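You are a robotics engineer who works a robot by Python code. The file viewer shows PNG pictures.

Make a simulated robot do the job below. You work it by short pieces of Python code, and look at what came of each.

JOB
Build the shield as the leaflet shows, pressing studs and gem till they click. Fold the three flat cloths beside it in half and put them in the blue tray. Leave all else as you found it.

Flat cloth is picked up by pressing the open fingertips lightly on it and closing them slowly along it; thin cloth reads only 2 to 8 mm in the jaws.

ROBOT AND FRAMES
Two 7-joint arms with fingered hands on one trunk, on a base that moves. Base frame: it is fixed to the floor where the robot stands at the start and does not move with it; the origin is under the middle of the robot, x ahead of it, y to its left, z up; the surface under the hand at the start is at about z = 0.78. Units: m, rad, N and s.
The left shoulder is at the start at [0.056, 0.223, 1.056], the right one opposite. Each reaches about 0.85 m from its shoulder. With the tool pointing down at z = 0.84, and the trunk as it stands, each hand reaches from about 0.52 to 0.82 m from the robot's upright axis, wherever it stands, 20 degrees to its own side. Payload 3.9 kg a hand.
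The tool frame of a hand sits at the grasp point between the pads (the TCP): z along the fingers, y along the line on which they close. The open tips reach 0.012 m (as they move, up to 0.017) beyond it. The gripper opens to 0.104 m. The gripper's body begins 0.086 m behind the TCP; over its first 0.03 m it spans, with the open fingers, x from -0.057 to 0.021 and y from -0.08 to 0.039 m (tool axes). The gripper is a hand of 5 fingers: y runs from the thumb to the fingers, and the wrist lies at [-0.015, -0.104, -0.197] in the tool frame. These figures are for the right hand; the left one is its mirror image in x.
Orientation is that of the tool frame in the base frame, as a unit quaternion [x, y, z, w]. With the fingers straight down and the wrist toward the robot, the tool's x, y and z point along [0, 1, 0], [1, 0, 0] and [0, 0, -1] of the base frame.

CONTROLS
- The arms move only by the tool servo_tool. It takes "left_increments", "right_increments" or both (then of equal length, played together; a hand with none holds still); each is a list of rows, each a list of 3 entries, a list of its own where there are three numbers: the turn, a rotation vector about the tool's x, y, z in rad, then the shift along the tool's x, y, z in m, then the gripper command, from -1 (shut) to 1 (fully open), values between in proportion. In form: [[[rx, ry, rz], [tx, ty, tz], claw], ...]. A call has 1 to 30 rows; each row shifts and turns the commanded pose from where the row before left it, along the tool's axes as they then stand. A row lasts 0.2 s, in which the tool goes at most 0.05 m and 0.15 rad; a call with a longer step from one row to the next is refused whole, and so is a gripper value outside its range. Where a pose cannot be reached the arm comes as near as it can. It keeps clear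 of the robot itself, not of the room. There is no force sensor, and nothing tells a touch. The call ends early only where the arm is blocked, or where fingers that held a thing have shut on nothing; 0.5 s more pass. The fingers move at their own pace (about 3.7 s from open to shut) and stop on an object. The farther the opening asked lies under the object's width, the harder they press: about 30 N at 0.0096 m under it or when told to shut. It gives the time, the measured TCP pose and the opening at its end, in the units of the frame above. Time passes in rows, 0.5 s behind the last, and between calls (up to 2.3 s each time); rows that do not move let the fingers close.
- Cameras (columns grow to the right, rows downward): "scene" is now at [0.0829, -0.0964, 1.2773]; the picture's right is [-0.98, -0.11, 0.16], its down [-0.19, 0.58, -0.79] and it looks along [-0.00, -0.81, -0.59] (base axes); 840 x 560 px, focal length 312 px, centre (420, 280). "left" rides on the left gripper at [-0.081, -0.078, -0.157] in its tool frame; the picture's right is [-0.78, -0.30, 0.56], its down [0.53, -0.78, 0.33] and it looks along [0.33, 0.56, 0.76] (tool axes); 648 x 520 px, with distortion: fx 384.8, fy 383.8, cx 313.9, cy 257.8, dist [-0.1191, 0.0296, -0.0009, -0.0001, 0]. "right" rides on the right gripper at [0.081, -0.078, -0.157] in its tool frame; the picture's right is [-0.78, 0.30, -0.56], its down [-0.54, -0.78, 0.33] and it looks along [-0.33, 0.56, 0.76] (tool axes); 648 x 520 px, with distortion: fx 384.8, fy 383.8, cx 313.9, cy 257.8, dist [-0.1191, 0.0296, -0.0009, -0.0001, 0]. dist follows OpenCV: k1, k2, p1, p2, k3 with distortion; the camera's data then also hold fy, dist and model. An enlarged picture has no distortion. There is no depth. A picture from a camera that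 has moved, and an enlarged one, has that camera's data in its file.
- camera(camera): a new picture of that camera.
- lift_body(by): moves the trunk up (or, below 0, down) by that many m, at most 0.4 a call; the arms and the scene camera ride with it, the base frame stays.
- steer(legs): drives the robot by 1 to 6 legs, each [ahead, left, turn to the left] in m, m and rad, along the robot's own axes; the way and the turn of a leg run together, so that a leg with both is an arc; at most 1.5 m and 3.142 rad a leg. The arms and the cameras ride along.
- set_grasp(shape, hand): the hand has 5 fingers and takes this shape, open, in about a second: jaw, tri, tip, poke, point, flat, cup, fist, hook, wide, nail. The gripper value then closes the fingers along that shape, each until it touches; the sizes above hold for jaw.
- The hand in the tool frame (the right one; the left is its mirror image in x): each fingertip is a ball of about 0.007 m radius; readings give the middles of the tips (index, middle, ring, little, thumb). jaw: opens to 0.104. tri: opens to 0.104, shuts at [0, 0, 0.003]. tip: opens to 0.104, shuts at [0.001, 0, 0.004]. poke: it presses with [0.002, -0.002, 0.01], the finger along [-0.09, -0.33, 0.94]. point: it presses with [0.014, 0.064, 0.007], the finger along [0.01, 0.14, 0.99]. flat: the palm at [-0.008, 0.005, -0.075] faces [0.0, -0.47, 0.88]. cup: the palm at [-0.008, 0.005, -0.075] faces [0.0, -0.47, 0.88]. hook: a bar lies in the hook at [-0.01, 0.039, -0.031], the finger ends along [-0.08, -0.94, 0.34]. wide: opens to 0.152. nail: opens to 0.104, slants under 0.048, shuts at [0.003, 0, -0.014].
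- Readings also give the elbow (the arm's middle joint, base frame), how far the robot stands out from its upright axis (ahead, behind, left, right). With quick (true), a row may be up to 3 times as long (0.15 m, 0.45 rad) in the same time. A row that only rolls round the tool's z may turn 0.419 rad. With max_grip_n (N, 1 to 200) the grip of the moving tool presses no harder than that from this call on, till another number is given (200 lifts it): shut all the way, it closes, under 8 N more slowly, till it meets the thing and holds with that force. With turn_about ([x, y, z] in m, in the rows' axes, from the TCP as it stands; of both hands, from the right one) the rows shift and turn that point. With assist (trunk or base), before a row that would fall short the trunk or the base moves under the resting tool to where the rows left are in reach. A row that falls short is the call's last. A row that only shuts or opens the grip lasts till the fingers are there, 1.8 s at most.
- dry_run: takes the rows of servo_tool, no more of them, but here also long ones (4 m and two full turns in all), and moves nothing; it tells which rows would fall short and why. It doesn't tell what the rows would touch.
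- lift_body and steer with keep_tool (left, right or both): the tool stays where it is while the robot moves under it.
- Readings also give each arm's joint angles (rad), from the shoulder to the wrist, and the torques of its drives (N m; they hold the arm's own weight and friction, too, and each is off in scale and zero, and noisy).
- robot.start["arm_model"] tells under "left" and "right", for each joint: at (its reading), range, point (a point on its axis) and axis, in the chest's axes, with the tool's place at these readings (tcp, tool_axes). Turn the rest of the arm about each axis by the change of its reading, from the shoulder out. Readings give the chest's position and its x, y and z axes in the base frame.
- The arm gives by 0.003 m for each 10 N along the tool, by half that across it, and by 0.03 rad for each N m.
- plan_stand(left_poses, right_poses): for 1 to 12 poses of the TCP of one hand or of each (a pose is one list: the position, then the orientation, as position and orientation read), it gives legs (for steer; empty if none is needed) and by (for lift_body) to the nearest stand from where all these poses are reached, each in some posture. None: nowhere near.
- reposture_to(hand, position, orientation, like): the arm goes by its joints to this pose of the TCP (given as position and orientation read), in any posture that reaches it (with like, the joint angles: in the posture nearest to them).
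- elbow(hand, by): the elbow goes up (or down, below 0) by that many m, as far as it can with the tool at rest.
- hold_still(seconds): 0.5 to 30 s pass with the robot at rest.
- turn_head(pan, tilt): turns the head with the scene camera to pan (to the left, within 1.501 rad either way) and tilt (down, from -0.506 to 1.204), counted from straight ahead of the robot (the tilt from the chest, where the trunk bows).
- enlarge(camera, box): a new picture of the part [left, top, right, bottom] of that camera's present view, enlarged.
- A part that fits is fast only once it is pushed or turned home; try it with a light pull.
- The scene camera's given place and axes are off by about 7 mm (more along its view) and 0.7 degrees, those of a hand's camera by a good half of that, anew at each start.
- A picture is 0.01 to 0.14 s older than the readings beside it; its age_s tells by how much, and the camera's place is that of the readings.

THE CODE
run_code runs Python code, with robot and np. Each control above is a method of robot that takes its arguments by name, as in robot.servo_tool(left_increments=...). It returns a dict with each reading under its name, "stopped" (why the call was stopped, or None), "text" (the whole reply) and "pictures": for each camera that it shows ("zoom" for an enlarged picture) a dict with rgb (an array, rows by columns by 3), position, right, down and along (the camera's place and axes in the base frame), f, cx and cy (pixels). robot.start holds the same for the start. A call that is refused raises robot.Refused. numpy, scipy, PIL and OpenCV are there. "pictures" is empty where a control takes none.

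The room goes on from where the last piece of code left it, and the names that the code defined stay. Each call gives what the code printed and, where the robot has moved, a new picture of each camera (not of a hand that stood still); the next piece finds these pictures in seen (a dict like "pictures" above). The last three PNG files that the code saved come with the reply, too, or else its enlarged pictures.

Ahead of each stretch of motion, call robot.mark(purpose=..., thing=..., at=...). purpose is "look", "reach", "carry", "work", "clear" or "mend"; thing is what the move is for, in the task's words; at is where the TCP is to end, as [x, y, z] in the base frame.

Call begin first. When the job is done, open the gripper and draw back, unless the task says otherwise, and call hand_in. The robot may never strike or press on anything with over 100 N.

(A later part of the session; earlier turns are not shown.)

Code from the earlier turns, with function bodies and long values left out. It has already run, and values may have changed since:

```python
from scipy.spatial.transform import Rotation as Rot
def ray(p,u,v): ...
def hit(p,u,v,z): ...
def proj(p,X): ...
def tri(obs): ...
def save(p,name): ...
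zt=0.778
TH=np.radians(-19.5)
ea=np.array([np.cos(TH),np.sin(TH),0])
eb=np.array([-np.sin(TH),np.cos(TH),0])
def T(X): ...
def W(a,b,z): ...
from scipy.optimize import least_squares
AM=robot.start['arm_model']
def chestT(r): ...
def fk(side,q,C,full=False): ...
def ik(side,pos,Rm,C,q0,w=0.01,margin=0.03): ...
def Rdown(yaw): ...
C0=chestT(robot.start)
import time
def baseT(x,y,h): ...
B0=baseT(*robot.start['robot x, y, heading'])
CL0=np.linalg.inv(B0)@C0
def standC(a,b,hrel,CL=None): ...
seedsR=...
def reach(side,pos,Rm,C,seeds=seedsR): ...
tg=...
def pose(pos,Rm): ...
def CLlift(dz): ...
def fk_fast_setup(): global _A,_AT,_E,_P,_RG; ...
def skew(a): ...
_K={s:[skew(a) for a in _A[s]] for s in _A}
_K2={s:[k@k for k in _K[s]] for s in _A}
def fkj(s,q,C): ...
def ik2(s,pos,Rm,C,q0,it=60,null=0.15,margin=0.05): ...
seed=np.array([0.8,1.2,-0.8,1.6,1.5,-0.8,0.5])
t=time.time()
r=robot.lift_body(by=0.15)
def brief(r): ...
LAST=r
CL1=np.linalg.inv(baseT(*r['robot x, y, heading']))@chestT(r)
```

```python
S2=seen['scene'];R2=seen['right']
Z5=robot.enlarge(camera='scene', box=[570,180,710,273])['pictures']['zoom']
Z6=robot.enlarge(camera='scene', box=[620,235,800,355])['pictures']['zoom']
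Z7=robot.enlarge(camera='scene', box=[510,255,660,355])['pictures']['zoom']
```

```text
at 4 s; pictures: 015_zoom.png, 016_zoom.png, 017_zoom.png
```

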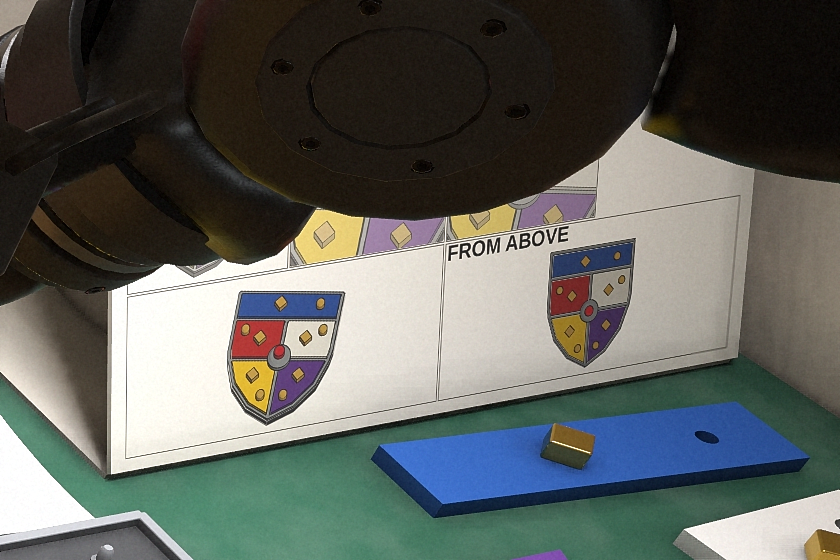

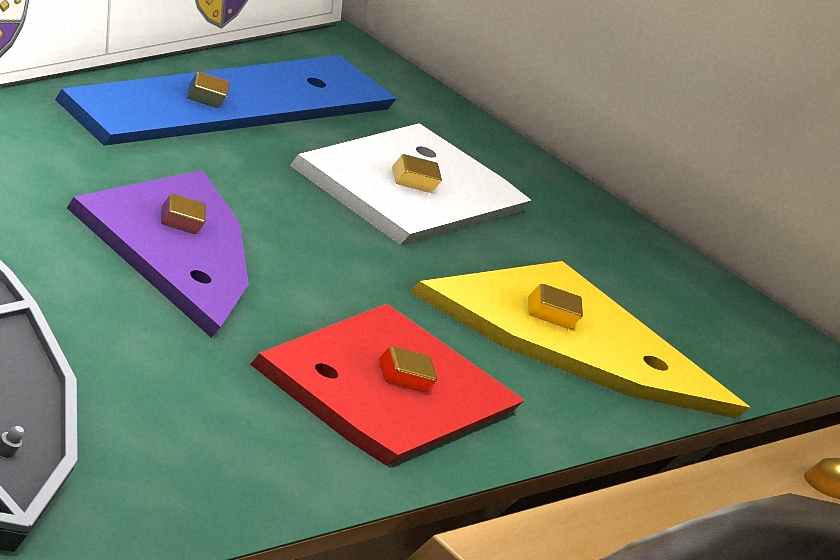

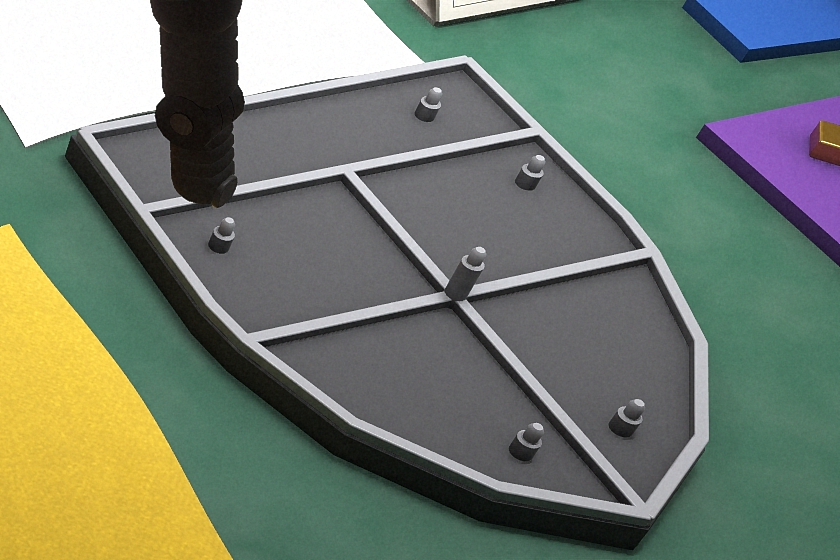

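```python
kn=dict(blue=(210,82),wh=(418,166),pur=(185,206),yel=(557,297),red=(410,362))
for n,(u,v) in kn.items(): print(n,T(hit(Z6,u,v,0.798)))
for n,(u,v) in dict(pb=(436,91),pw=(539,158),pr=(228,221),pc=(479,250),pp=(638,403),py=(537,427)).items(): print(n,T(hit(Z7,u,v,0.805)))
for n,(u,v) in dict(l=(108,476),r=(739,357)).items(): print('leaflet',T(hit(Z5,u,v,0.778)))
print(T(hit(S2,452,412,zt)),T(hit(S2,809,317,zt)),T(hit(S2,716,348,zt)))
tg.update({n:tuple(T(hit(Z6,u,v,0.798))[:2]) for n,(u,v) in kn.items()})
for st in [(-0.28,-0.32,-10),(-0.28,-0.33,0)]:
    C=standC(*st,CL1);print(st)
    for n,(a,b) in tg.items():
        o=[]
        for y in (-45,-15,15,45):
            q,e,m,P=ik2('right',W(a,b,0.80),Rdown(TH+np.radians(y)),C,seed)
            o.append('%4d:%.2f/%.2f'%(y,m,P[3][2]) if e<1e-3 else '       .      ')
        print(n.ljust(6),' '.join(o))
```

```text
blue [ 0.3075 -0.8307  0.798 ]
wh [ 0.202  -0.8923  0.798 ]
pur [ 0.209  -0.7145  0.798 ]
yel [ 0.0889 -0.8671  0.798 ]
red [ 0.0709 -0.7366  0.798 ]
pb [ 0.2859 -0.5236  0.805 ]
pw [ 0.2284 -0.5425  0.805 ]
pr [ 0.2288 -0.3635  0.805 ]
pc [ 0.181 -0.471  0.805]
pp [ 0.083  -0.4796  0.805 ]
py [ 0.0831 -0.4269  0.805 ]
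leaflet [ 0.3599 -0.5901  0.778 ]
leaflet [ 0.3615 -1.0182  0.778 ]
[0.0007 0.0003 0.778 ] [-0.0005 -1.017   0.778 ] [-0.0147 -0.681   0.778 ]
(-0.28, -0.32, -10)
red     -45:0.55/1.07  -15:0.57/1.10   15:0.71/1.12   45:0.92/1.09
yel     -45:0.86/1.10  -15:0.94/1.12   15:1.16/1.11   45:0.89/1.07
wh      -45:1.07/1.07  -15:1.02/1.08   15:0.68/1.07        .      
pur     -45:0.70/1.04  -15:1.01/1.05   15:1.15/1.06   45:1.02/1.05
blue    -45:0.59/1.07  -15:0.55/1.08        .              .      
tip     -45:0.10/0.97  -15:0.45/0.98   15:0.50/1.00   45:0.60/1.02
cen     -45:0.29/1.00  -15:0.62/1.00   15:0.85/1.01   45:0.93/1.03
top     -45:0.44/1.04  -15:0.61/1.03   15:0.70/1.04   45:0.68/1.05
stud    -45:0.17/1.14  -15:0.22/1.19   15:0.35/1.22   45:0.51/1.21
(-0.28, -0.33, 0)
red     -45:0.42/1.12  -15:0.45/1.16   15:0.58/1.18   45:0.77/1.16
yel     -45:0.72/1.17  -15:0.81/1.19   15:0.74/1.19   45:0.70/1.13
wh      -45:1.09/1.10  -15:1.24/1.11   15:0.98/1.09   45:0.45/1.08
pur     -45:0.67/1.06  -15:0.84/1.08   15:0.96/1.09   45:1.15/1.07
blue    -45:0.95/1.07  -15:0.92/1.08   15:0.61/1.07        .      
tip           .        -15:0.38/0.98   15:0.38/1.01   45:0.47/1.03
cen     -45:0.21/1.00  -15:0.55/1.01   15:0.71/1.02   45:0.82/1.03
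top     -45:0.44/1.03  -15:0.74/1.03   15:0.92/1.03   45:0.92/1.04
stud    -45:0.09/1.18  -15:0.15/1.23   15:0.27/1.24   45:0.42/1.24
at 4 s; pictures: none, as the robot has not moved
```

```python
def leg(p0,p1):
    x0,y0,h0=p0;x1,y1,h1=p1;th=h1-h0
    d=np.array([[np.cos(h0),np.sin(h0)],[-np.sin(h0),np.cos(h0)]])@np.array([x1-x0,y1-y0])
    if abs(th)>1e-5:
        V=np.array([[np.sin(th),-(1-np.cos(th))],[1-np.cos(th),np.sin(th)]])/th;d=np.linalg.solve(V,d)
    return [float(d[0]),float(d[1]),float(th)]
def standP(a,b,h):
    p=W(a,b,0);return (p[0],p[1],TH+np.radians(h))
p0=tuple(LAST['robot x, y, heading']);p1=standP(-0.345,-0.13,3);p2=standP(-0.29,-0.33,-5)
legs=[leg(p0,p1),leg(p1,p2)];print(legs,p2)
endR=(baseT(*p2)@np.linalg.inv(baseT(*p0))@np.r_[LAST['right_position'],1])[:3]
robot.mark(purpose='reach',thing='shield parts',at=[float(x) for x in endR])
r=robot.steer(legs=legs);brief(r);LAST=r
print(T(r['robot x, y, heading']))
```

```text
[[-0.06456678229001682, -0.2944041522639274, -0.28497932657906433], [0.058529637328399886, -0.1991714068014317, -0.1396263401595464]] (np.float64(-0.12252229596387613), np.float64(-0.4842677028826254), np.float64(-0.4276056667386107))
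time 8.4
stopped None
left_position [0.31, -0.7525, 1.1433]
left_orientation [0.839, 0.544, 0.0, 0.001]
left_grip_width 0.1038
left_joint angles [1.52, 0.035, -1.086, 1.527, 0.794, -1.878, 1.185]
right_position [-0.0082, -0.9897, 1.0865]
right_orientation [0.84, 0.542, 0.001, -0.001]
right_grip_width 0.1038
right_joint angles [0.703, 2.164, -0.726, 2.339, 1.634, -0.709, 0.501]
right_joint torques [2.83, 8.74, 5.17, -2.8, -0.36, 0.55, 0.06]
right_elbow [-0.399, -0.912, 1.358]
robot x, y, heading [-0.1139, -0.4866, -0.417]
stands out [0.58, 0.35, 0.29, 0.58]
chest position [-0.1424, -0.48, 1.2158]
trunk travel left (down, up) [-0.33, 0.061]
[-0.2811 -0.3293 -0.417 ]
at 8 s; pictures: scene, right, left
```

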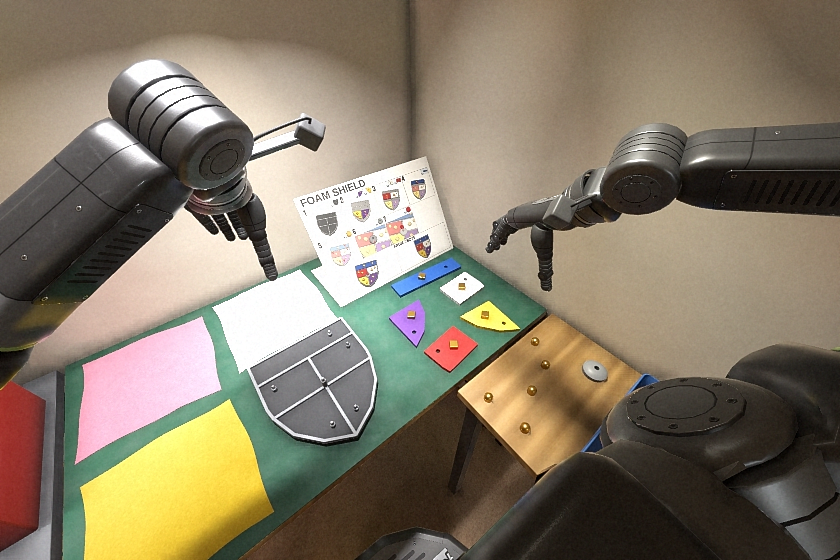

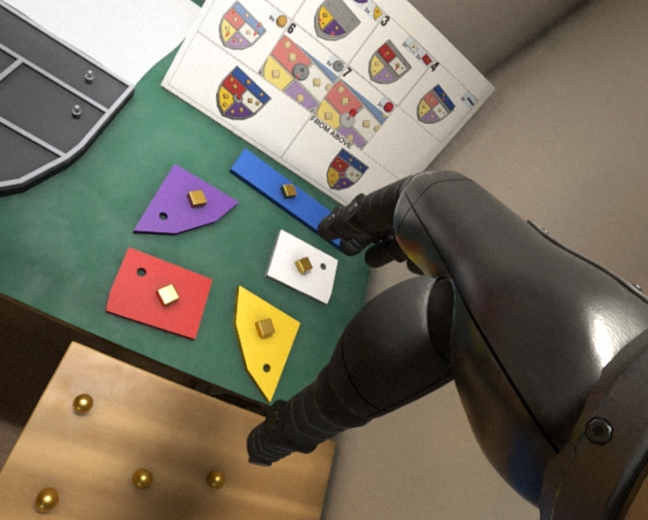

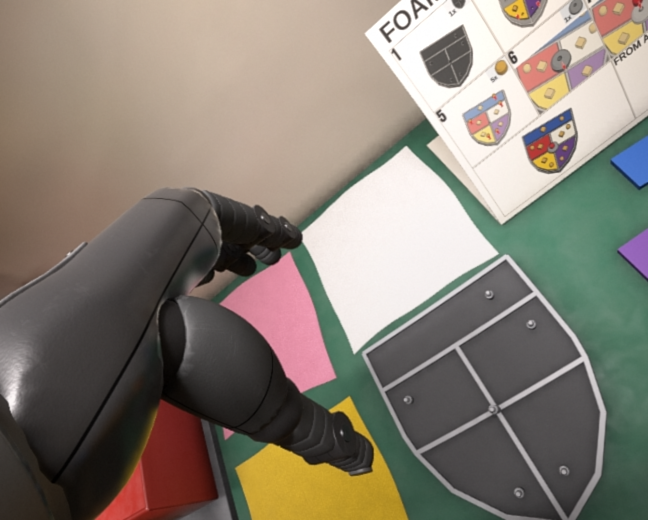

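```python
S3=seen['scene'];R3=seen['right'];L3=seen['left']
def zoom(cam,box): return robot.enlarge(camera=cam,box=[int(round(x)) for x in box])['pictures']['zoom']
Za=zoom('scene',[285,150,465,310])
Zb=zoom('right',[160,0,500,210])
Zc=zoom('right',[255,20,415,160])
print(Za['rgb'].shape,Zb['rgb'].shape,Zc['rgb'].shape)
```

```text
(560, 840, 3) (520, 648, 3) (520, 648, 3)
at 8 s; pictures: 020_zoom.png, 021_zoom.png, 022_zoom.png
```

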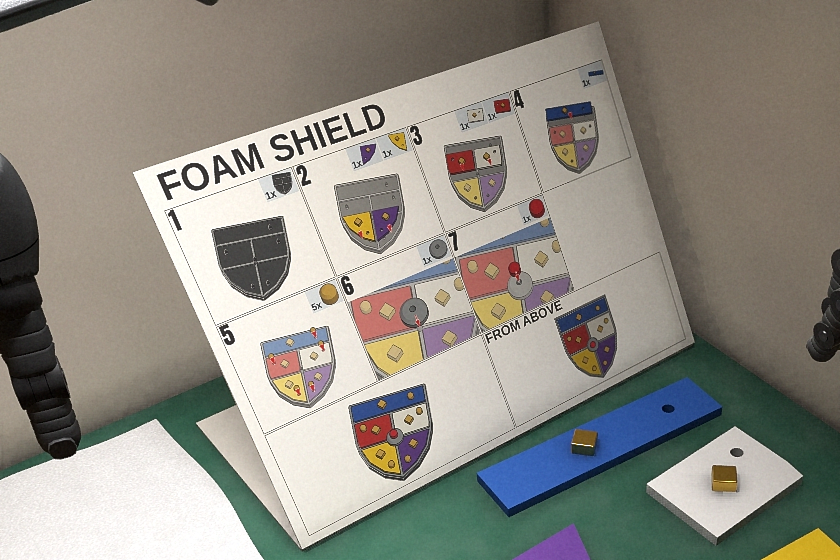

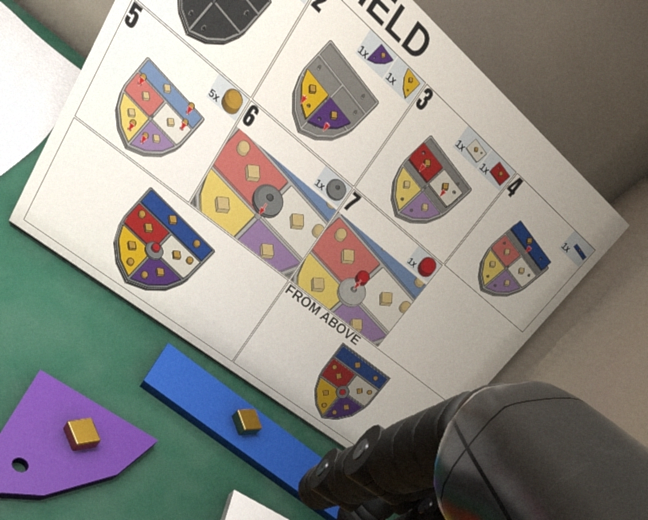

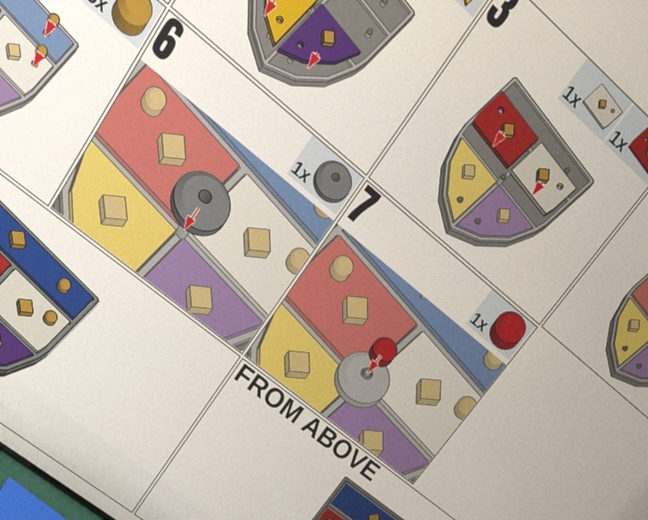

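```python
Zs_sh=zoom('scene',[235,310,395,450])
Zl_sh=zoom('left',[345,245,625,520])
Zr_sh=zoom('right',[0,20,160,200])
for z in (Zs_sh,Zl_sh,Zr_sh): print({a:b for a,b in z.items() if a!='rgb'})
print({a:b for a,b in L3.items() if a!='rgb'})
```

```text
{'position': array([-0.0749, -0.5658,  1.4256]), 'right': array([-0.8526, -0.5225,  0.0067]), 'down': array([-0.3654,  0.587 , -0.7224]), 'along': array([ 0.3736, -0.6184, -0.6914]), 'f': 1248.6, 'cx': 840.0, 'cy': -120.0, 'age_s': 0.043}
{'position': array([ 0.2052, -0.7946,  1.3   ]), 'right': array([-0.5858, -0.5881, -0.5575]), 'down': array([-0.4896,  0.8051, -0.3349]), 'along': array([ 0.6458,  0.0768, -0.7596]), 'f': 645.4, 'cx': 9.8, 'cy': 22.7, 'age_s': 0.016}
{'position': array([-0.0458, -0.8837,  1.2445]), 'right': array([-0.0503, -0.8305,  0.5549]), 'down': array([-0.9277, -0.1669, -0.3339]), 'along': array([ 0.3699, -0.5315, -0.762 ]), 'f': 969.0, 'cx': 958.2, 'cy': 668.5, 'age_s': 0.038}
{'position': array([ 0.2052, -0.7946,  1.3   ]), 'right': array([-0.5858, -0.5881, -0.5575]), 'down': array([-0.4896,  0.8051, -0.3349]), 'along': array([ 0.6458,  0.0768, -0.7596]), 'f': 384.8, 'cx': 313.9, 'cy': 257.8, 'fy': 383.8, 'dist': array([-0.1191,  0.0296, -0.0009, -0.0001,  0.    ]), 'model': 'radial', 'age_s': 0.016}
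at 8 s; pictures: 023_zoom.png, 024_zoom.png, 025_zoom.png
```

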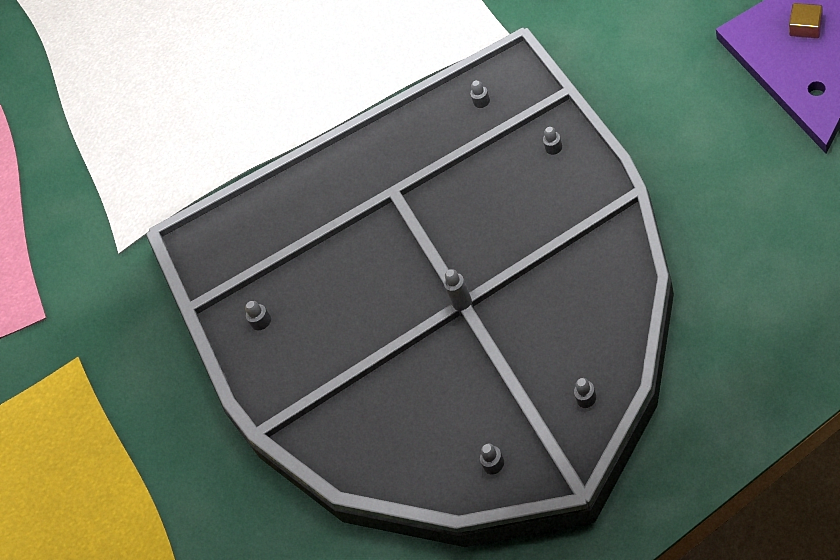

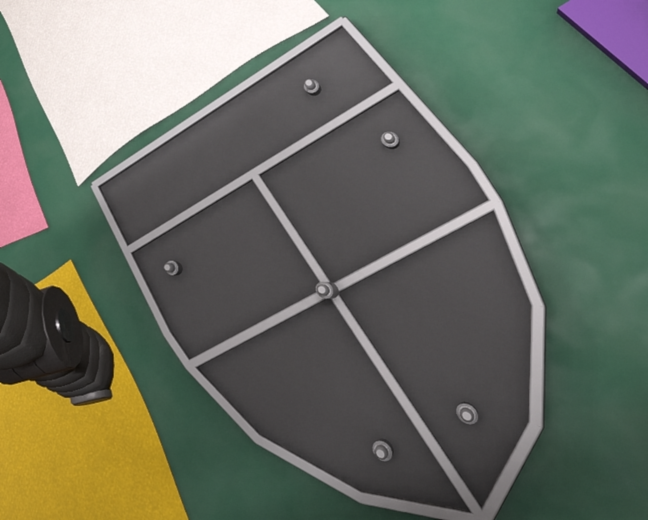

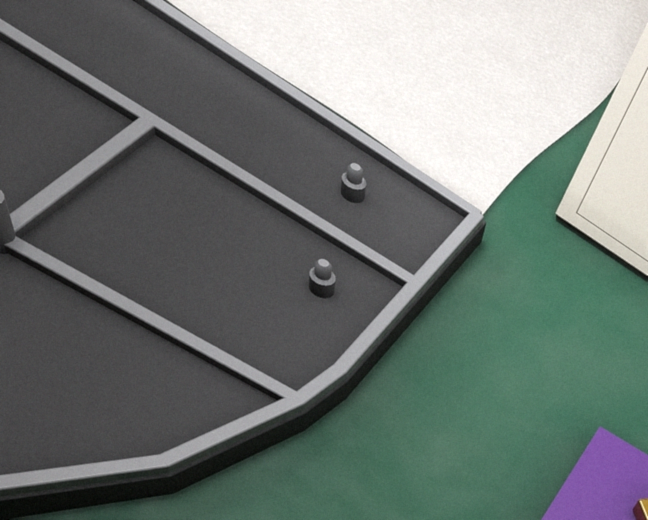

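```python
Zs_pl=zoom('scene',[380,252,530,378])
Zr_pl=zoom('right',[90,140,370,410])
Zs_st=zoom('scene',[460,325,640,445])
```

```text
at 8 s; pictures: 026_zoom.png, 027_zoom.png, 028_zoom.png
```

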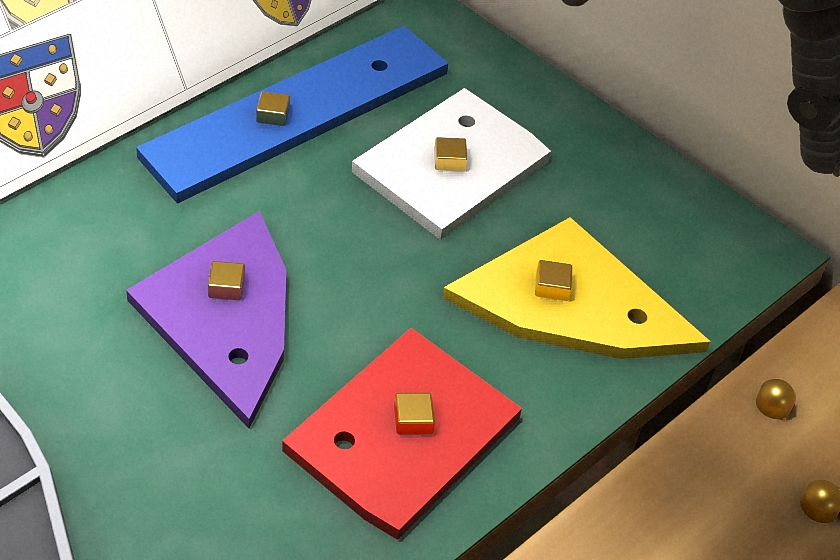

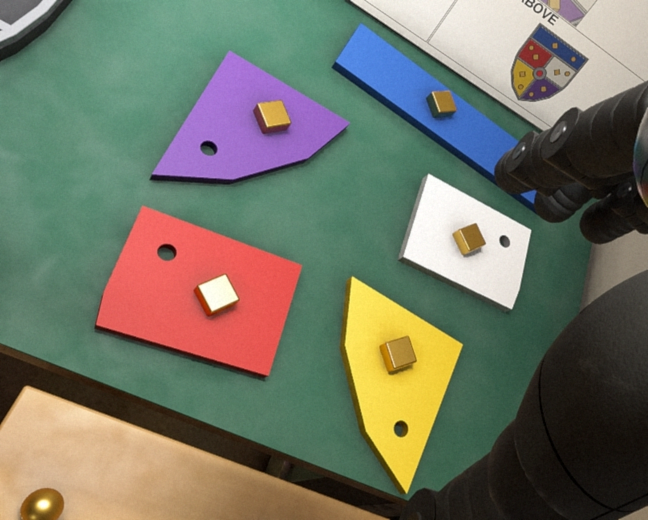

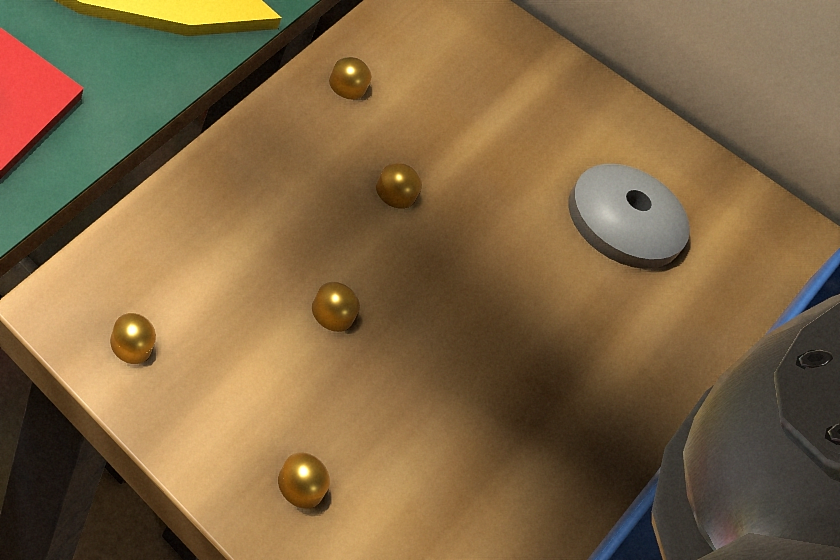

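```python
for z,c in ((Zs_pl,'scene'),(Zr_pl,'right'),(Zs_sh,'scene'),(Zl_sh,'left'),(Zr_sh,'right'),(Zs_st,'scene'),(S3,'scene'),(R3,'right'),(L3,'left')): z['cam']=c; z['key']=c+'3'
OBS={}
def ob(n,p,u,v): OBS.setdefault(n,[]).append((p,u,v))
for n,a,b in [('pA',(127,290),(229,51)),('pB',(260,211),(349,121)),('pC',(286,271),(306,160)),('pD',(284,350),(231,180)),('pE',(249,417),(152,175)),('pH',(238.5,356),(208.5,148)),('pK',(227,275),(273,114)),
 ('rA',(282,441),(142,206)),('rB',(411,328),(302,264)),('rC',(521,410),(267,376)),('rD',(399,530),(96,325)),('rH',(344.5,440),(166,252)),('rK',(414,407),(218,293)),
 ('yA',(444,289),(352,276)),('yB',(570,217),(463,344)),('yC',(709,342),(407,494)),('yD',(622,348),(365,433)),('yE',(518,326),(344,345)),('yH',(637,316),(401,429)),('yK',(554,274),(400,352)),
 ('wA',(352,160),(429,173)),('wB',(464,88),(531,229)),('wD',(551,152),(512,310)),('wE',(442,228),(401,256)),('wH',(467,121),(504.5,241)),('wK',(451,149),(472,237)),
 ('bA',(137,151),(362,23)),('bD',(178,193),(335,63)),('bK',(274,101),(444,101))]:
    ob(n,Zs_pl,*a);ob(n,Zr_pl,*b)
for n,a,b,c in [('gB',(477,84),(310,85),(355,167)),('gW',(550,131),(389,137),(323,263)),('gR',(252,306),(171,266),None),('gC',(451,274),(323,289),None),('gP',(582,383),(467,413),None),('gY',(488,448),(382,450),None),
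  ('sTR',(522,38),(342,25),(469,214)),('sTL',(160,235),(99,186),None),('sT1',(396,187),(255,173),(147,122)),('sR1',(564,88),(392,82),(412,277)),('sR2',(636,186),(490,199),(296,392))]:
    ob(n,Zs_sh,*a);ob(n,Zl_sh,*b)
    if c: ob(n,Zr_sh,*c)
for n,o in OBS.items():
    X,res=tri(o);print(n,T(X),res*1000)
```

```text
pA [ 0.2441 -0.6628  0.7869] [4.4049 4.4049]
pB [ 0.2424 -0.7626  0.7905] [4.8484 4.8484]
pC [ 0.1976 -0.7472  0.7833] [3.467 3.467]
pD [ 0.1518 -0.7072  0.7857] [3.7443 3.7443]
pE [ 0.1284 -0.663   0.786 ] [3.5119 3.5119]
pH [ 0.165  -0.6843  0.7861] [4.1465 4.1465]
pK [ 0.2078 -0.7099  0.7987] [4.0408 4.0408]
rA [ 0.1061 -0.6677  0.7849] [3.8287 3.8287]
rB [ 0.1199 -0.7763  0.7826] [4.2011 4.2011]
rC [ 0.0401 -0.7857  0.7794] [3.0558 3.0558]
rD [ 0.0272 -0.6802  0.7843] [3.5561 3.5561]
rH [ 0.0848 -0.6937  0.786 ] [3.7471 3.7471]
rK [ 0.0717 -0.7323  0.7956] [3.1417 3.1417]
yA [ 0.1311 -0.8147  0.7784] [4.1484 4.1484]
yB [ 0.1253 -0.9225  0.7726] [3.296 3.296]
yC [ 0.0059 -0.9128  0.7699] [1.6122 1.6122]
yD [ 0.0326 -0.8651  0.7762] [1.3853 1.3853]
yE [ 0.0813 -0.8273  0.7799] [2.6768 2.6768]
yH [ 0.0446 -0.892   0.7736] [2.3953 2.3953]
yK [ 0.0902 -0.8655  0.7905] [2.7614 2.7614]
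wA [ 0.2445 -0.842   0.7835] [4.3493 4.3493]
wB [ 0.252  -0.9533  0.7791] [4.5524 4.5524]
wD [ 0.1767 -0.9621  0.7672] [3.4737 3.4737]
wE [ 0.1616 -0.8426  0.7868] [3.4227 3.4227]
wH [ 0.2262 -0.9302  0.7795] [4.142 4.142]
wK [ 0.2065 -0.8942  0.7899] [3.9206 3.9206]
bA [ 0.3419 -0.7388  0.7833] [6.4626 6.4626]
bD [ 0.2889 -0.7339  0.7865] [4.1052 4.1052]
bK [ 0.3058 -0.8266  0.8008] [4.1695 4.1695]
gB [ 0.2835 -0.5144  0.8111] [5.1741 0.54   4.7633]
gW [ 0.2263 -0.5321  0.8102] [5.2956 1.3684 4.6724]
gR [ 0.2296 -0.3541  0.7978] [0.2602 0.2602]
gC [ 0.1674 -0.4434  0.8181] [0.3195 0.3195]
gP [ 0.0818 -0.4699  0.7995] [0.1339 0.1339]
gY [ 0.082  -0.4173  0.8003] [0.0661 0.0661]
sTR [ 0.3131 -0.558   0.7943] [5.8175 1.7831 4.7781]
sTL [ 0.3173 -0.3269  0.7829] [1.8669 1.8669]
sT1 [ 0.2537 -0.445   0.7992] [3.8206 1.4981 2.8201]
sR1 [ 0.2586 -0.5577  0.7956] [4.6488 1.6101 3.6884]
sR2 [ 0.1687 -0.5542  0.7986] [4.3439 1.7529 3.7687]
at 8 s; pictures: none, as the robot has not moved
```

```python
def camR(p):
    M=np.stack([p['right'],p['down'],p['along']],1).astype(float);u,s,vt=np.linalg.svd(M);return u@vt
MOUNT={c:np.zeros(6) for c in ('scene','left','right')}
POSEERR={}
def corr(p,mount=None,pe=None):
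    m=MOUNT[p['cam']] if mount is None else mount
    e=POSEERR.get(p.get('key'),np.zeros(6)) if pe is None else pe
    R0_=camR(p);Rm=Rot.from_rotvec(e[3:]).as_matrix()@R0_@Rot.from_rotvec(m[3:]).as_matrix()
    q=dict(p);q['position']=np.array(p['position'])+R0_@m[:3]+e[:3];q['right'],q['down'],q['along']=Rm[:,0],Rm[:,1],Rm[:,2];return q
names=list(OBS);cams=['scene','left','right']
X0=np.array([tri(OBS[n])[0] for n in names])
top=[i for i,n in enumerate(names) if n[0] in 'prywb' and n[1]!='K'];knb=[i for i,n in enumerate(names) if n[0] in 'prywb' and n[1]=='K'];rid=[i for i,n in enumerate(names) if n[0]=='s'];pg=[i for i,n in enumerate(names) if n[0]=='g' and n!='gC']
def f(x):
    M={c:x[6*i:6*i+6] for i,c in enumerate(cams)};X=x[18:].reshape(-1,3);r=[];cache={}
    for i,n in enumerate(names):
        for p,u,v in OBS[n]:
            if id(p) not in cache: cache[id(p)]=corr(p,M[p['cam']])
            r+=list((proj(cache[id(p)],X[i])[0]-(u,v))/1.0)
    for c in cams:
        s=(0.005,0.009) if c=='scene' else (0.0025,0.005)
        r+=list(M[c][:3]/s[0])+list(M[c][3:]/s[1])
    for g in (top,knb,rid,pg): r+=list((X[g,2]-X[g,2].mean())/0.0002)
    return np.array(r)
s=least_squares(f,np.r_[np.zeros(18),X0.ravel()],loss='soft_l1',x_scale=0.001)
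for i,c in enumerate(cams): MOUNT[c]=s.x[6*i:6*i+6];print(c,MOUNT[c][:3]*1000,np.degrees(MOUNT[c][3:]))
PT={n:s.x[18:].reshape(-1,3)[i] for i,n in enumerate(names)}
for n in names: print(n,T(PT[n]),[tuple(np.round(proj(corr(p),PT[n])[0]-(u,v),1).tolist()) for p,u,v in OBS[n]])
def toolT(r,s):
    M=np.eye(4);M[:3,:3]=Rot.from_quat(r[s+'_orientation']).as_matrix();M[:3,3]=r[s+'_position'];return M
def virtcam(side,pos,Rm):
    p0=robot.start['pictures'][side];M=toolT(robot.start,side);D=Rm@M[:3,:3].T
    q={k:v for k,v in p0.items() if k!='rgb'};q['position']=pos+D@(p0['position']-M[:3,3]);q['cam']=side
    for k in ('right','down','along'):q[k]=D@p0[k]
    return q
C=chestT(LAST)
for (a,b,z,y) in [(0.13,-0.14,0.95,-90),(0.13,-0.14,0.95,-60),(0.16,-0.16,0.97,-45),(0.16,-0.14,0.95,-70)]:
    Rm=Rdown(TH+np.radians(y));q,e,m,P=ik2('left',W(a,b,z),Rm,C,LAST['left_joint angles'])
    print(y,q,e,m,T(P[3]));print(proj(virtcam('left',W(a,b,z),Rm),np.array([PT[n] for n in ('sTL','sTR','gC','gY','gP','gR')])).round().tolist())
```

```text
scene [-0.4358 -2.3971  1.4345] [ 0.3775 -0.1369  0.2425]
left [-1.5438  0.0699 -1.6464] [-0.0363  0.1091  0.2428]
right [-0.8872  0.995   1.8473] [ 0.2083 -0.1037 -0.0371]
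pA [ 0.2422 -0.6617  0.7965] [(0.1, -0.0), (-0.1, -0.2)]
pB [ 0.2427 -0.7613  0.7965] [(-1.3, 0.3), (0.6, 1.5)]
pC [ 0.1943 -0.7436  0.7965] [(0.6, 0.4), (0.1, -1.3)]
pD [ 0.1504 -0.7052  0.7965] [(0.0, 0.3), (0.3, -0.2)]
pE [ 0.1276 -0.6619  0.7965] [(0.3, 0.4), (0.2, -0.6)]
pH [ 0.1636 -0.6828  0.7965] [(-0.1, -0.1), (-0.1, 0.2)]
pK [ 0.2057 -0.7079  0.809 ] [(0.2, 0.2), (0.1, -0.3)]
rA [ 0.1051 -0.6663  0.7965] [(0.1, -0.4), (-0.4, 0.1)]
rB [ 0.1174 -0.7718  0.7965] [(-0.6, -0.5), (-0.2, 1.3)]
rC [ 0.0387 -0.7797  0.7965] [(-0.1, -0.4), (-0.3, 0.3)]
rD [ 0.0275 -0.6785  0.7965] [(-0.3, -0.7), (-0.4, 0.7)]
rH [ 0.0846 -0.6921  0.7965] [(-0.5, 0.1), (0.3, 0.6)]
rK [ 0.0705 -0.729   0.809 ] [(0.3, 0.0), (-0.1, -0.3)]
yA [ 0.1264 -0.8073  0.7965] [(-0.2, -1.1), (-0.8, 0.8)]
yB [ 0.1182 -0.9079  0.7965] [(-0.2, -0.1), (-0.0, 0.3)]
yC [ 0.0032 -0.8968  0.7965] [(0.4, -0.3), (-0.5, -0.3)]
yD [ 0.0309 -0.8546  0.7965] [(0.7, 0.7), (0.3, -2.2)]
yE [ 0.079  -0.8202  0.7965] [(0.2, 0.7), (0.5, -0.5)]
yH [ 0.0412 -0.8792  0.7965] [(-0.1, 0.0), (0.1, 0.1)]
yK [ 0.0865 -0.856   0.8091] [(0.0, 0.5), (0.4, -0.3)]
wA [ 0.2401 -0.8363  0.7965] [(-0.1, -0.0), (-0.0, 0.1)]
wB [ 0.2444 -0.942   0.7965] [(-0.1, -0.3), (-0.3, 0.4)]
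wD [ 0.1646 -0.942   0.7965] [(0.5, -0.4), (-0.7, -0.3)]
wE [ 0.1609 -0.839   0.7965] [(-0.7, 1.0), (2.0, 0.3)]
wH [ 0.2196 -0.92    0.7965] [(-0.2, 0.0), (0.1, 0.2)]
wK [ 0.1988 -0.8834  0.809 ] [(0.4, -0.2), (-0.4, -0.3)]
bA [ 0.3355 -0.7347  0.7965] [(0.1, -2.2), (-2.9, 0.5)]
bD [ 0.2864 -0.7316  0.7965] [(0.3, 0.5), (0.4, -0.7)]
bK [ 0.3041 -0.8238  0.8091] [(-0.1, 0.7), (0.8, -0.2)]
gB [ 0.2817 -0.5151  0.8189] [(-0.2, -0.1), (-0.0, -2.7), (-0.7, 0.6)]
gW [ 0.2242 -0.5324  0.8189] [(-0.3, -0.5), (-0.0, -1.0), (-0.8, 0.9)]
gR [ 0.2247 -0.3577  0.8189] [(0.6, -0.2), (-1.5, 0.4)]
gC [ 0.1644 -0.4444  0.8375] [(0.1, -0.0), (-0.1, 0.0)]
gP [ 0.0813 -0.4699  0.8189] [(0.1, -0.3), (-0.2, 0.3)]
gY [ 0.0818 -0.4187  0.8189] [(0.3, -0.1), (-0.4, 0.2)]
sTR [ 0.3081 -0.5579  0.8061] [(0.5, -1.7), (0.4, 0.2), (-0.6, -0.5)]
sTL [ 0.3085 -0.3324  0.8061] [(-0.3, -0.5), (0.5, 0.6)]
sT1 [ 0.2514 -0.4457  0.8061] [(-0.5, 5.3), (1.1, 0.5), (1.4, -0.8)]
sR1 [ 0.2551 -0.5575  0.8061] [(-0.1, 0.8), (0.9, 0.2), (0.5, -1.4)]
sR2 [ 0.1674 -0.5539  0.8062] [(-0.3, 2.0), (-0.6, -0.4), (0.4, 0.9)]
-90 [ 0.9344  1.0741 -0.9569  1.8534  1.7788 -1.2367 -0.8765] 1.4621080236565522e-08 0.6598324836599319 [-0.0881  0.1564  1.1218]
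[[220.0, 282.0], [198.0, 165.0], [270.0, 137.0], [339.0, 114.0], [326.0, 91.0], [258.0, 224.0]]
-60 [ 0.8754  1.1922 -0.9675  2.068   1.449  -0.9903 -0.2088] 6.9595413626151305e-06 0.4452944744352343 [-0.1183  0.177   1.1357]
[[281.0, 188.0], [307.0, 51.0], [386.0, 58.0], [471.0, 63.0], [470.0, 26.0], [337.0, 148.0]]
-45 [ 0.9684  1.0967 -0.9944  2.0773  1.2191 -1.0755  0.2032] 5.088260150688736e-08 0.4360055086516432 [-0.0899  0.1602  1.1297]
[[348.0, 174.0], [403.0, 22.0], [494.0, 59.0], [592.0, 89.0], [601.0, 42.0], [417.0, 149.0]]
-70 [ 0.9329  1.0899 -0.9661  1.881   1.6032 -1.0882 -0.513 ] 3.8538039365604604e-09 0.6322896887058327 [-0.0916  0.1593  1.1242]
[[276.0, 209.0], [281.0, 77.0], [366.0, 69.0], [451.0, 62.0], [442.0, 30.0], [330.0, 161.0]]
at 8 s; pictures: none, as the robot has not moved
```

```python
from scipy.spatial.transform import Slerp
def gw(w): return float(np.clip(w/0.052-1,-1,1))
def Ry(deg): return Rdown(TH+np.radians(deg))
GRIP={'left':1.0,'right':1.0}
def dense(M0,wps,blend=0.03):
    # polyline through waypoints (pos,R) with rounded corners -> dense samples
    Ps=[M0[:3,3]]+[np.array(w[0],float) for w in wps];Rs=[M0[:3,:3]]+[w[1] for w in wps]
    L=[max(np.linalg.norm(Ps[i+1]-Ps[i]),np.linalg.norm(Rot.from_matrix(Rs[i].T@Rs[i+1]).as_rotvec())/3,1e-5) for i in range(len(Ps)-1)]
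    S=np.r_[0,np.cumsum(L)];sl=Slerp(S,Rot.from_matrix(np.array(Rs)));Ps=np.array(Ps)
    def pos(s):
        lin=lambda s:np.array([np.interp(s,S,Ps[:,k]) for k in range(3)])
        for i in range(1,len(S)-1):
            b=min(blend,L[i-1]/2,L[i]/2)
            if b>0 and abs(s-S[i])<b:
                t=(s-S[i]+b)/(2*b);return (1-t)**2*lin(S[i]-b)+2*t*(1-t)*Ps[i]+t*t*lin(S[i]+b)
        return lin(s)
    return S,pos,lambda s:sl(np.clip(s,0,S[-1])).as_matrix()
def profile(L,v,acc=0.016,vend=None,n=None):
    # steps along the path, eased at both ends
    k=1
    while True:
        i=np.arange(k);st=np.minimum(np.minimum(acc*(i+1),v),(vend or acc*0.6)+acc*0.8*(k-1-i))
        if st.sum()>=L and (n is None or k>=n):break
        k+=1
    return np.cumsum(st*L/st.sum())
def mkrows(M0,wps,g0,g1=None,v=0.042,blend=0.03,n=None,vend=None,gfrac=(0,1)):
    S,pos,rot=dense(M0,wps,blend);ss=profile(S[-1],v,n=n,vend=vend)
    rows=[];p=M0[:3,3].copy();Rm=M0[:3,:3].copy();g1=g0 if g1 is None else g1
    for i,s in enumerate(ss):
        p1=pos(s);R1=rot(s);fr=np.clip(((i+1)/len(ss)-gfrac[0])/max(gfrac[1]-gfrac[0],1e-6),0,1)
        rows.append([Rot.from_matrix(Rm.T@R1).as_rotvec().tolist(),(Rm.T@(p1-p)).tolist(),float(g0+(g1-g0)*fr)]);p,Rm=p1,R1
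    return rows
def plan(left=None,right=None,gl=None,gr=None,start=None,**kw):
    st=start or {};a={}
    spec={s:(w,g) for s,w,g in (('left',left,gl),('right',right,gr)) if w is not None}
    M={s:st.get(s,toolT(LAST,s)) for s in spec}
    n=max(len(mkrows(M[s],w,GRIP[s],g,**kw)) for s,(w,g) in spec.items())
    kw=dict(kw);kw['n']=n
    for s,(w,g) in spec.items(): a[s+'_increments']=mkrows(M[s],w,GRIP[s],g,**kw)
    return a
def show(r,sides=('left','right')):
    print('t',r['time'],'stopped',r['stopped'])
    for s in sides:
        M=toolT(r,s);y=M[:3,1];print(s,'T',T(M[:3,3]),'yaw %.2f'%np.degrees(np.arctan2(y@eb,y@ea)),'z',T(M[:3,2]+W(0,0,0))[:2],'w',r[s+'_grip_width'],'q',r[s+'_joint angles'],'tau',r[s+'_joint torques'],'elb',T(r[s+'_elbow']))
NMOVE=[3]
def run(a,**kw):
    global LAST
    r=robot.servo_tool(**a,**kw);LAST=r;NMOVE[0]+=1
    for s in ('left','right'):
        if s+'_increments' in a: GRIP[s]=a[s+'_increments'][-1][2]
    show(r,[s for s in ('left','right') if s+'_increments' in a]);return r
def mark(purpose,thing,at): robot.mark(purpose=purpose,thing=thing,at=[round(float(x),4) for x in at])
pk=PT['pK']
A=plan(left=[(W(0.16,-0.15,0.97),Ry(-60))],right=[(pk+[0,0,0.085],Ry(45))],gr=gw(0.038))
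print(len(A['left_increments']))
print(robot.dry_run(**A)['text'])
```

```text
11
every row is in reach
left fingertips at the last pose, as now bent (base frame): [[0.367, -0.522, 0.968], [0.384, -0.52, 0.967], [0.4, -0.517, 0.971], [0.415, -0.512, 0.99], [0.351, -0.406, 0.968]]
right fingertips at the last pose, as now bent (base frame): [[0.269, -0.974, 0.892], [0.277, -0.989, 0.891], [0.284, -1.005, 0.895], [0.289, -1.019, 0.914], [0.166, -1.03, 0.893]]
at 8 s; pictures: scene
```

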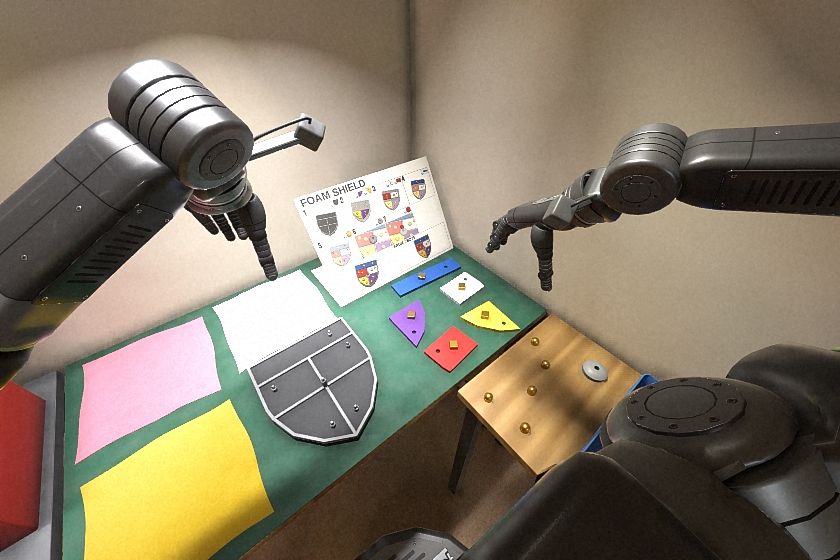

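```python
PICS=[]
def snap(cam,key=None):
    p=robot.camera(camera=cam)['pictures'][cam];p['cam']=cam;p['key']=key or cam+str(NMOVE[0]);return p
def zoomk(cam,box,key=None,keep=True):
    Wd,Hd=(840,560) if cam=='scene' else (648,520)
    box=np.array(box,float);w,h=box[2]-box[0],box[3]-box[1]
    box[0]=np.clip(box[0],0,Wd-w);box[1]=np.clip(box[1],0,Hd-h);box[2]=box[0]+w;box[3]=box[1]+h
    p=zoom(cam,box);p['cam']=cam;p['key']=key or cam+str(NMOVE[0]);p['box']=box
    if keep:PICS.append(p)
    return p
def tiles(cam,reg,z=5,key=None):
    Wd,Hd=(840,560) if cam=='scene' else (648,520);w,h=Wd/z,Hd/z
    nx=max(1,int(np.ceil((reg[2]-reg[0]-w)/(w*0.88)))+1);ny=max(1,int(np.ceil((reg[3]-reg[1]-h)/(h*0.88)))+1)
    xs=np.linspace(reg[0],reg[2]-w,nx) if nx>1 else [(reg[0]+reg[2]-w)/2];ys=np.linspace(reg[1],reg[3]-h,ny) if ny>1 else [(reg[1]+reg[3]-h)/2]
    return [zoomk(cam,[x,y,x+w,y+h],key) for y in ys for x in xs]
t=time.time()
tl=tiles('left',[355,250,612,520]);tr=tiles('right',[100,140,350,405])+tiles('right',[0,30,140,200]);ts=tiles('scene',[240,312,385,450],6)+tiles('scene',[385,255,525,375],6)
tst=tiles('right',[25,385,235,520],6)+tiles('scene',[478,330,615,440],6)
print(len(PICS),time.time()-t,[p['f'] for p in PICS])
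save(tl[4],'a.png');save(tr[1],'b.png');save(tst[0],'c.png')
```

```text
36 17.521042108535767 [1839.7, 1772.1, 1658.8, 1764.9, 1715.0, 1611.3, 1630.7, 1583.3, 1546.4, 1782.8, 1852.7, 1880.6, 1801.0, 1867.0, 1899.1, 1761.5, 1819.4, 1851.1, 1575.9, 1588.2, 1605.5, 1621.2, 1872.9, 1872.9, 1872.9, 1872.9, 1872.9, 1872.9, 1908.8, 1956.8, 2006.8, 1831.9, 1864.1, 1909.4, 1872.9, 1872.9]
at 8 s; pictures: a.png, b.png, c.png
```

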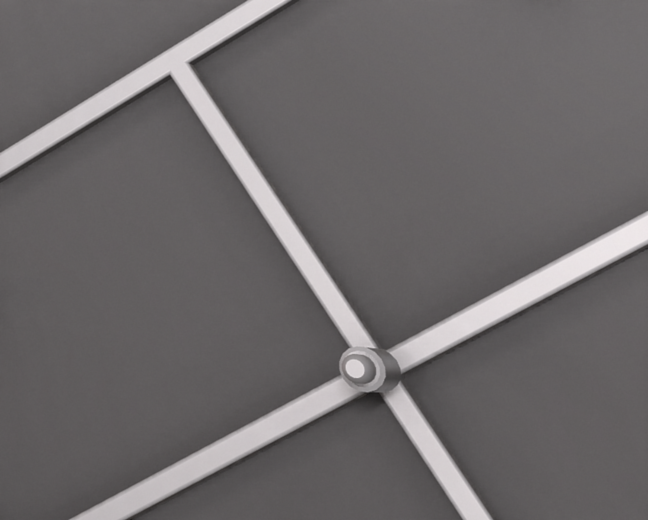

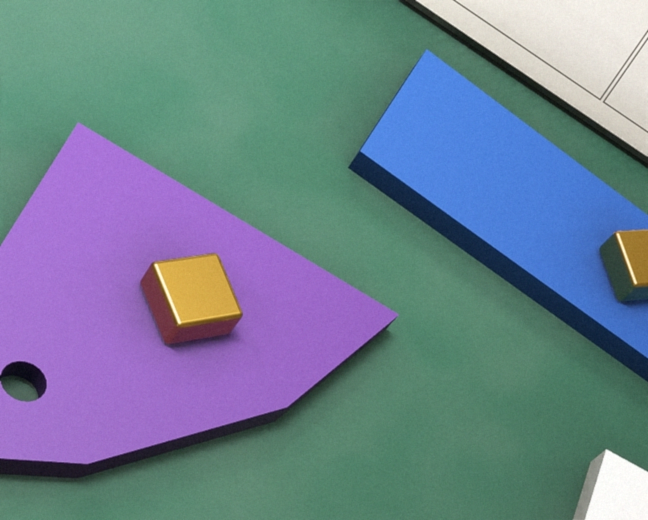

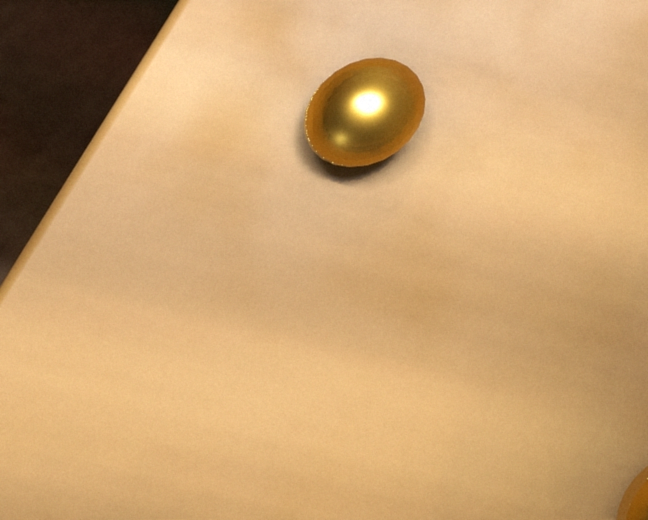

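```python
mark('reach','purple plate',pk+[0,0,0.085])
r=robot.set_grasp(shape='tip',hand='right');LAST=r;print(r['right_fingertips'],r['right_grip_width'])
A=plan(left=[(W(0.16,-0.15,0.97),Ry(-60))],right=[(pk+[0,0,0.085],Ry(45))],gr=gw(0.038),gfrac=(0,0.6))
r=run(A);print(r['right_fingertips'],r['chest position'],r['robot x, y, heading'],T(pk))
```

```text
[[-0.0001, 0.0582, 0.0015], [-0.0089, -0.0038, -0.0416], [-0.0249, -0.007, -0.0511], [-0.0368, -0.0085, -0.0546], [-0.0001, -0.0595, 0.002]] 0.0978
t 13.0 stopped None
left T [ 0.1603 -0.1499  0.9704] yaw -60.06 z [ 0.0035 -0.0028] w 0.1038 q [1.04, 1.126, -1.059, 1.981, 1.492, -1.03, -0.211] tau [8.44, 3.19, 4.78, 1.51, 0.09, 0.75, -0.19] elb [-0.0904  0.1653  1.143 ]
right T [ 0.2058 -0.7065  0.8947] yaw 44.92 z [0. 0.] w 0.0372 q [0.744, 0.925, -0.646, 1.415, 1.473, -1.154, -0.691] tau [13.96, 7.88, 6.02, 3.08, 0.45, 0.59, -0.05] elb [-0.1593 -0.8202  1.072 ]
[[0.0001, 0.0259, 0.0034], [-0.009, -0.0042, -0.0472], [-0.0258, -0.0068, -0.0548], [-0.0357, -0.0077, -0.0618], [-0.0003, -0.0273, 0.0022]] [-0.1405, -0.4779, 1.2159] [-0.1139, -0.4865, -0.417] [ 0.2057 -0.7079  0.809 ]
at 13 s; pictures: scene, right, left
```

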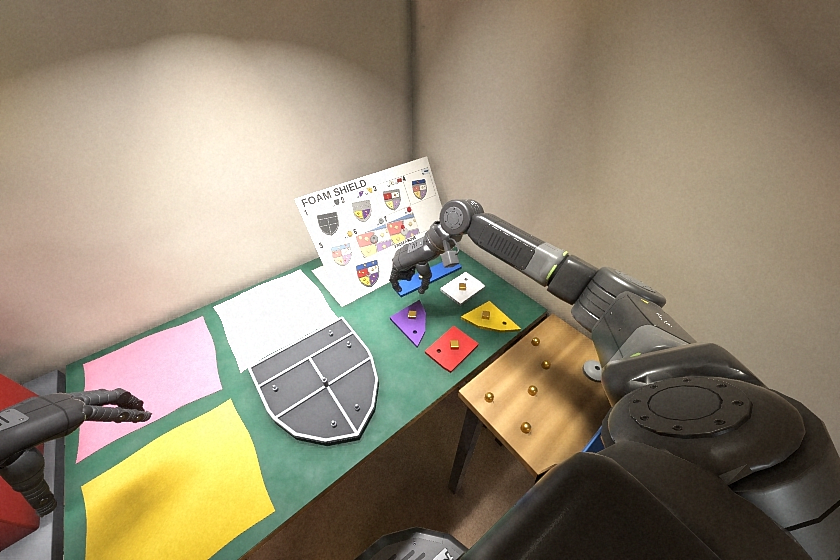

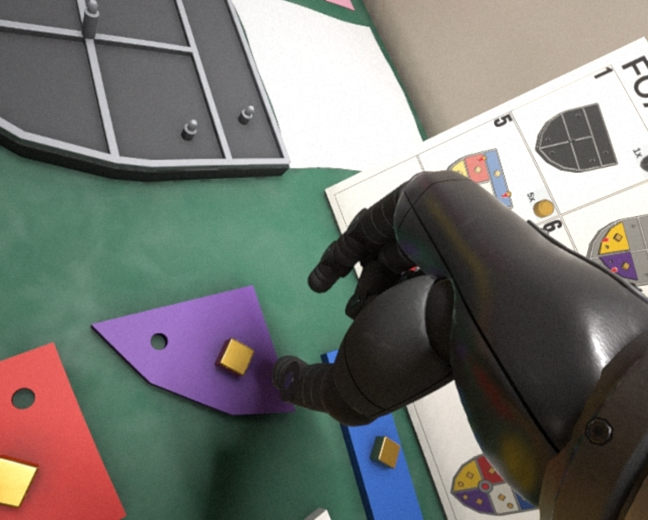

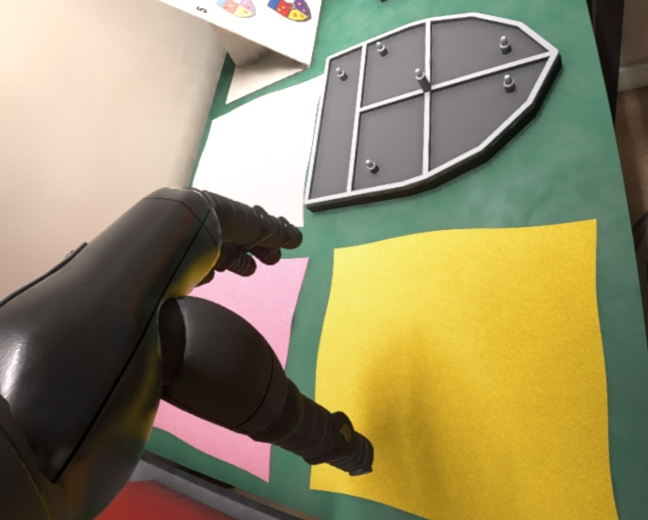

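```python
tr=tiles('right',[0,280,340,520],3)+tiles('right',[0,0,300,185],3.2)+tiles('right',[310,340,430,520],3)
tl=tiles('left',[300,5,568,215],4)
ts=tiles('scene',[240,312,385,450],6)+tiles('scene',[385,255,525,375],6)
f1=zoomk('right',[250,250,400,420]);f2=zoomk('scene',[365,225,505,318])
save(f1,'a.png');save(f2,'b.png');save(tl[1],'c.png')
```

```text
at 13 s; pictures: a.png, b.png, c.png
```

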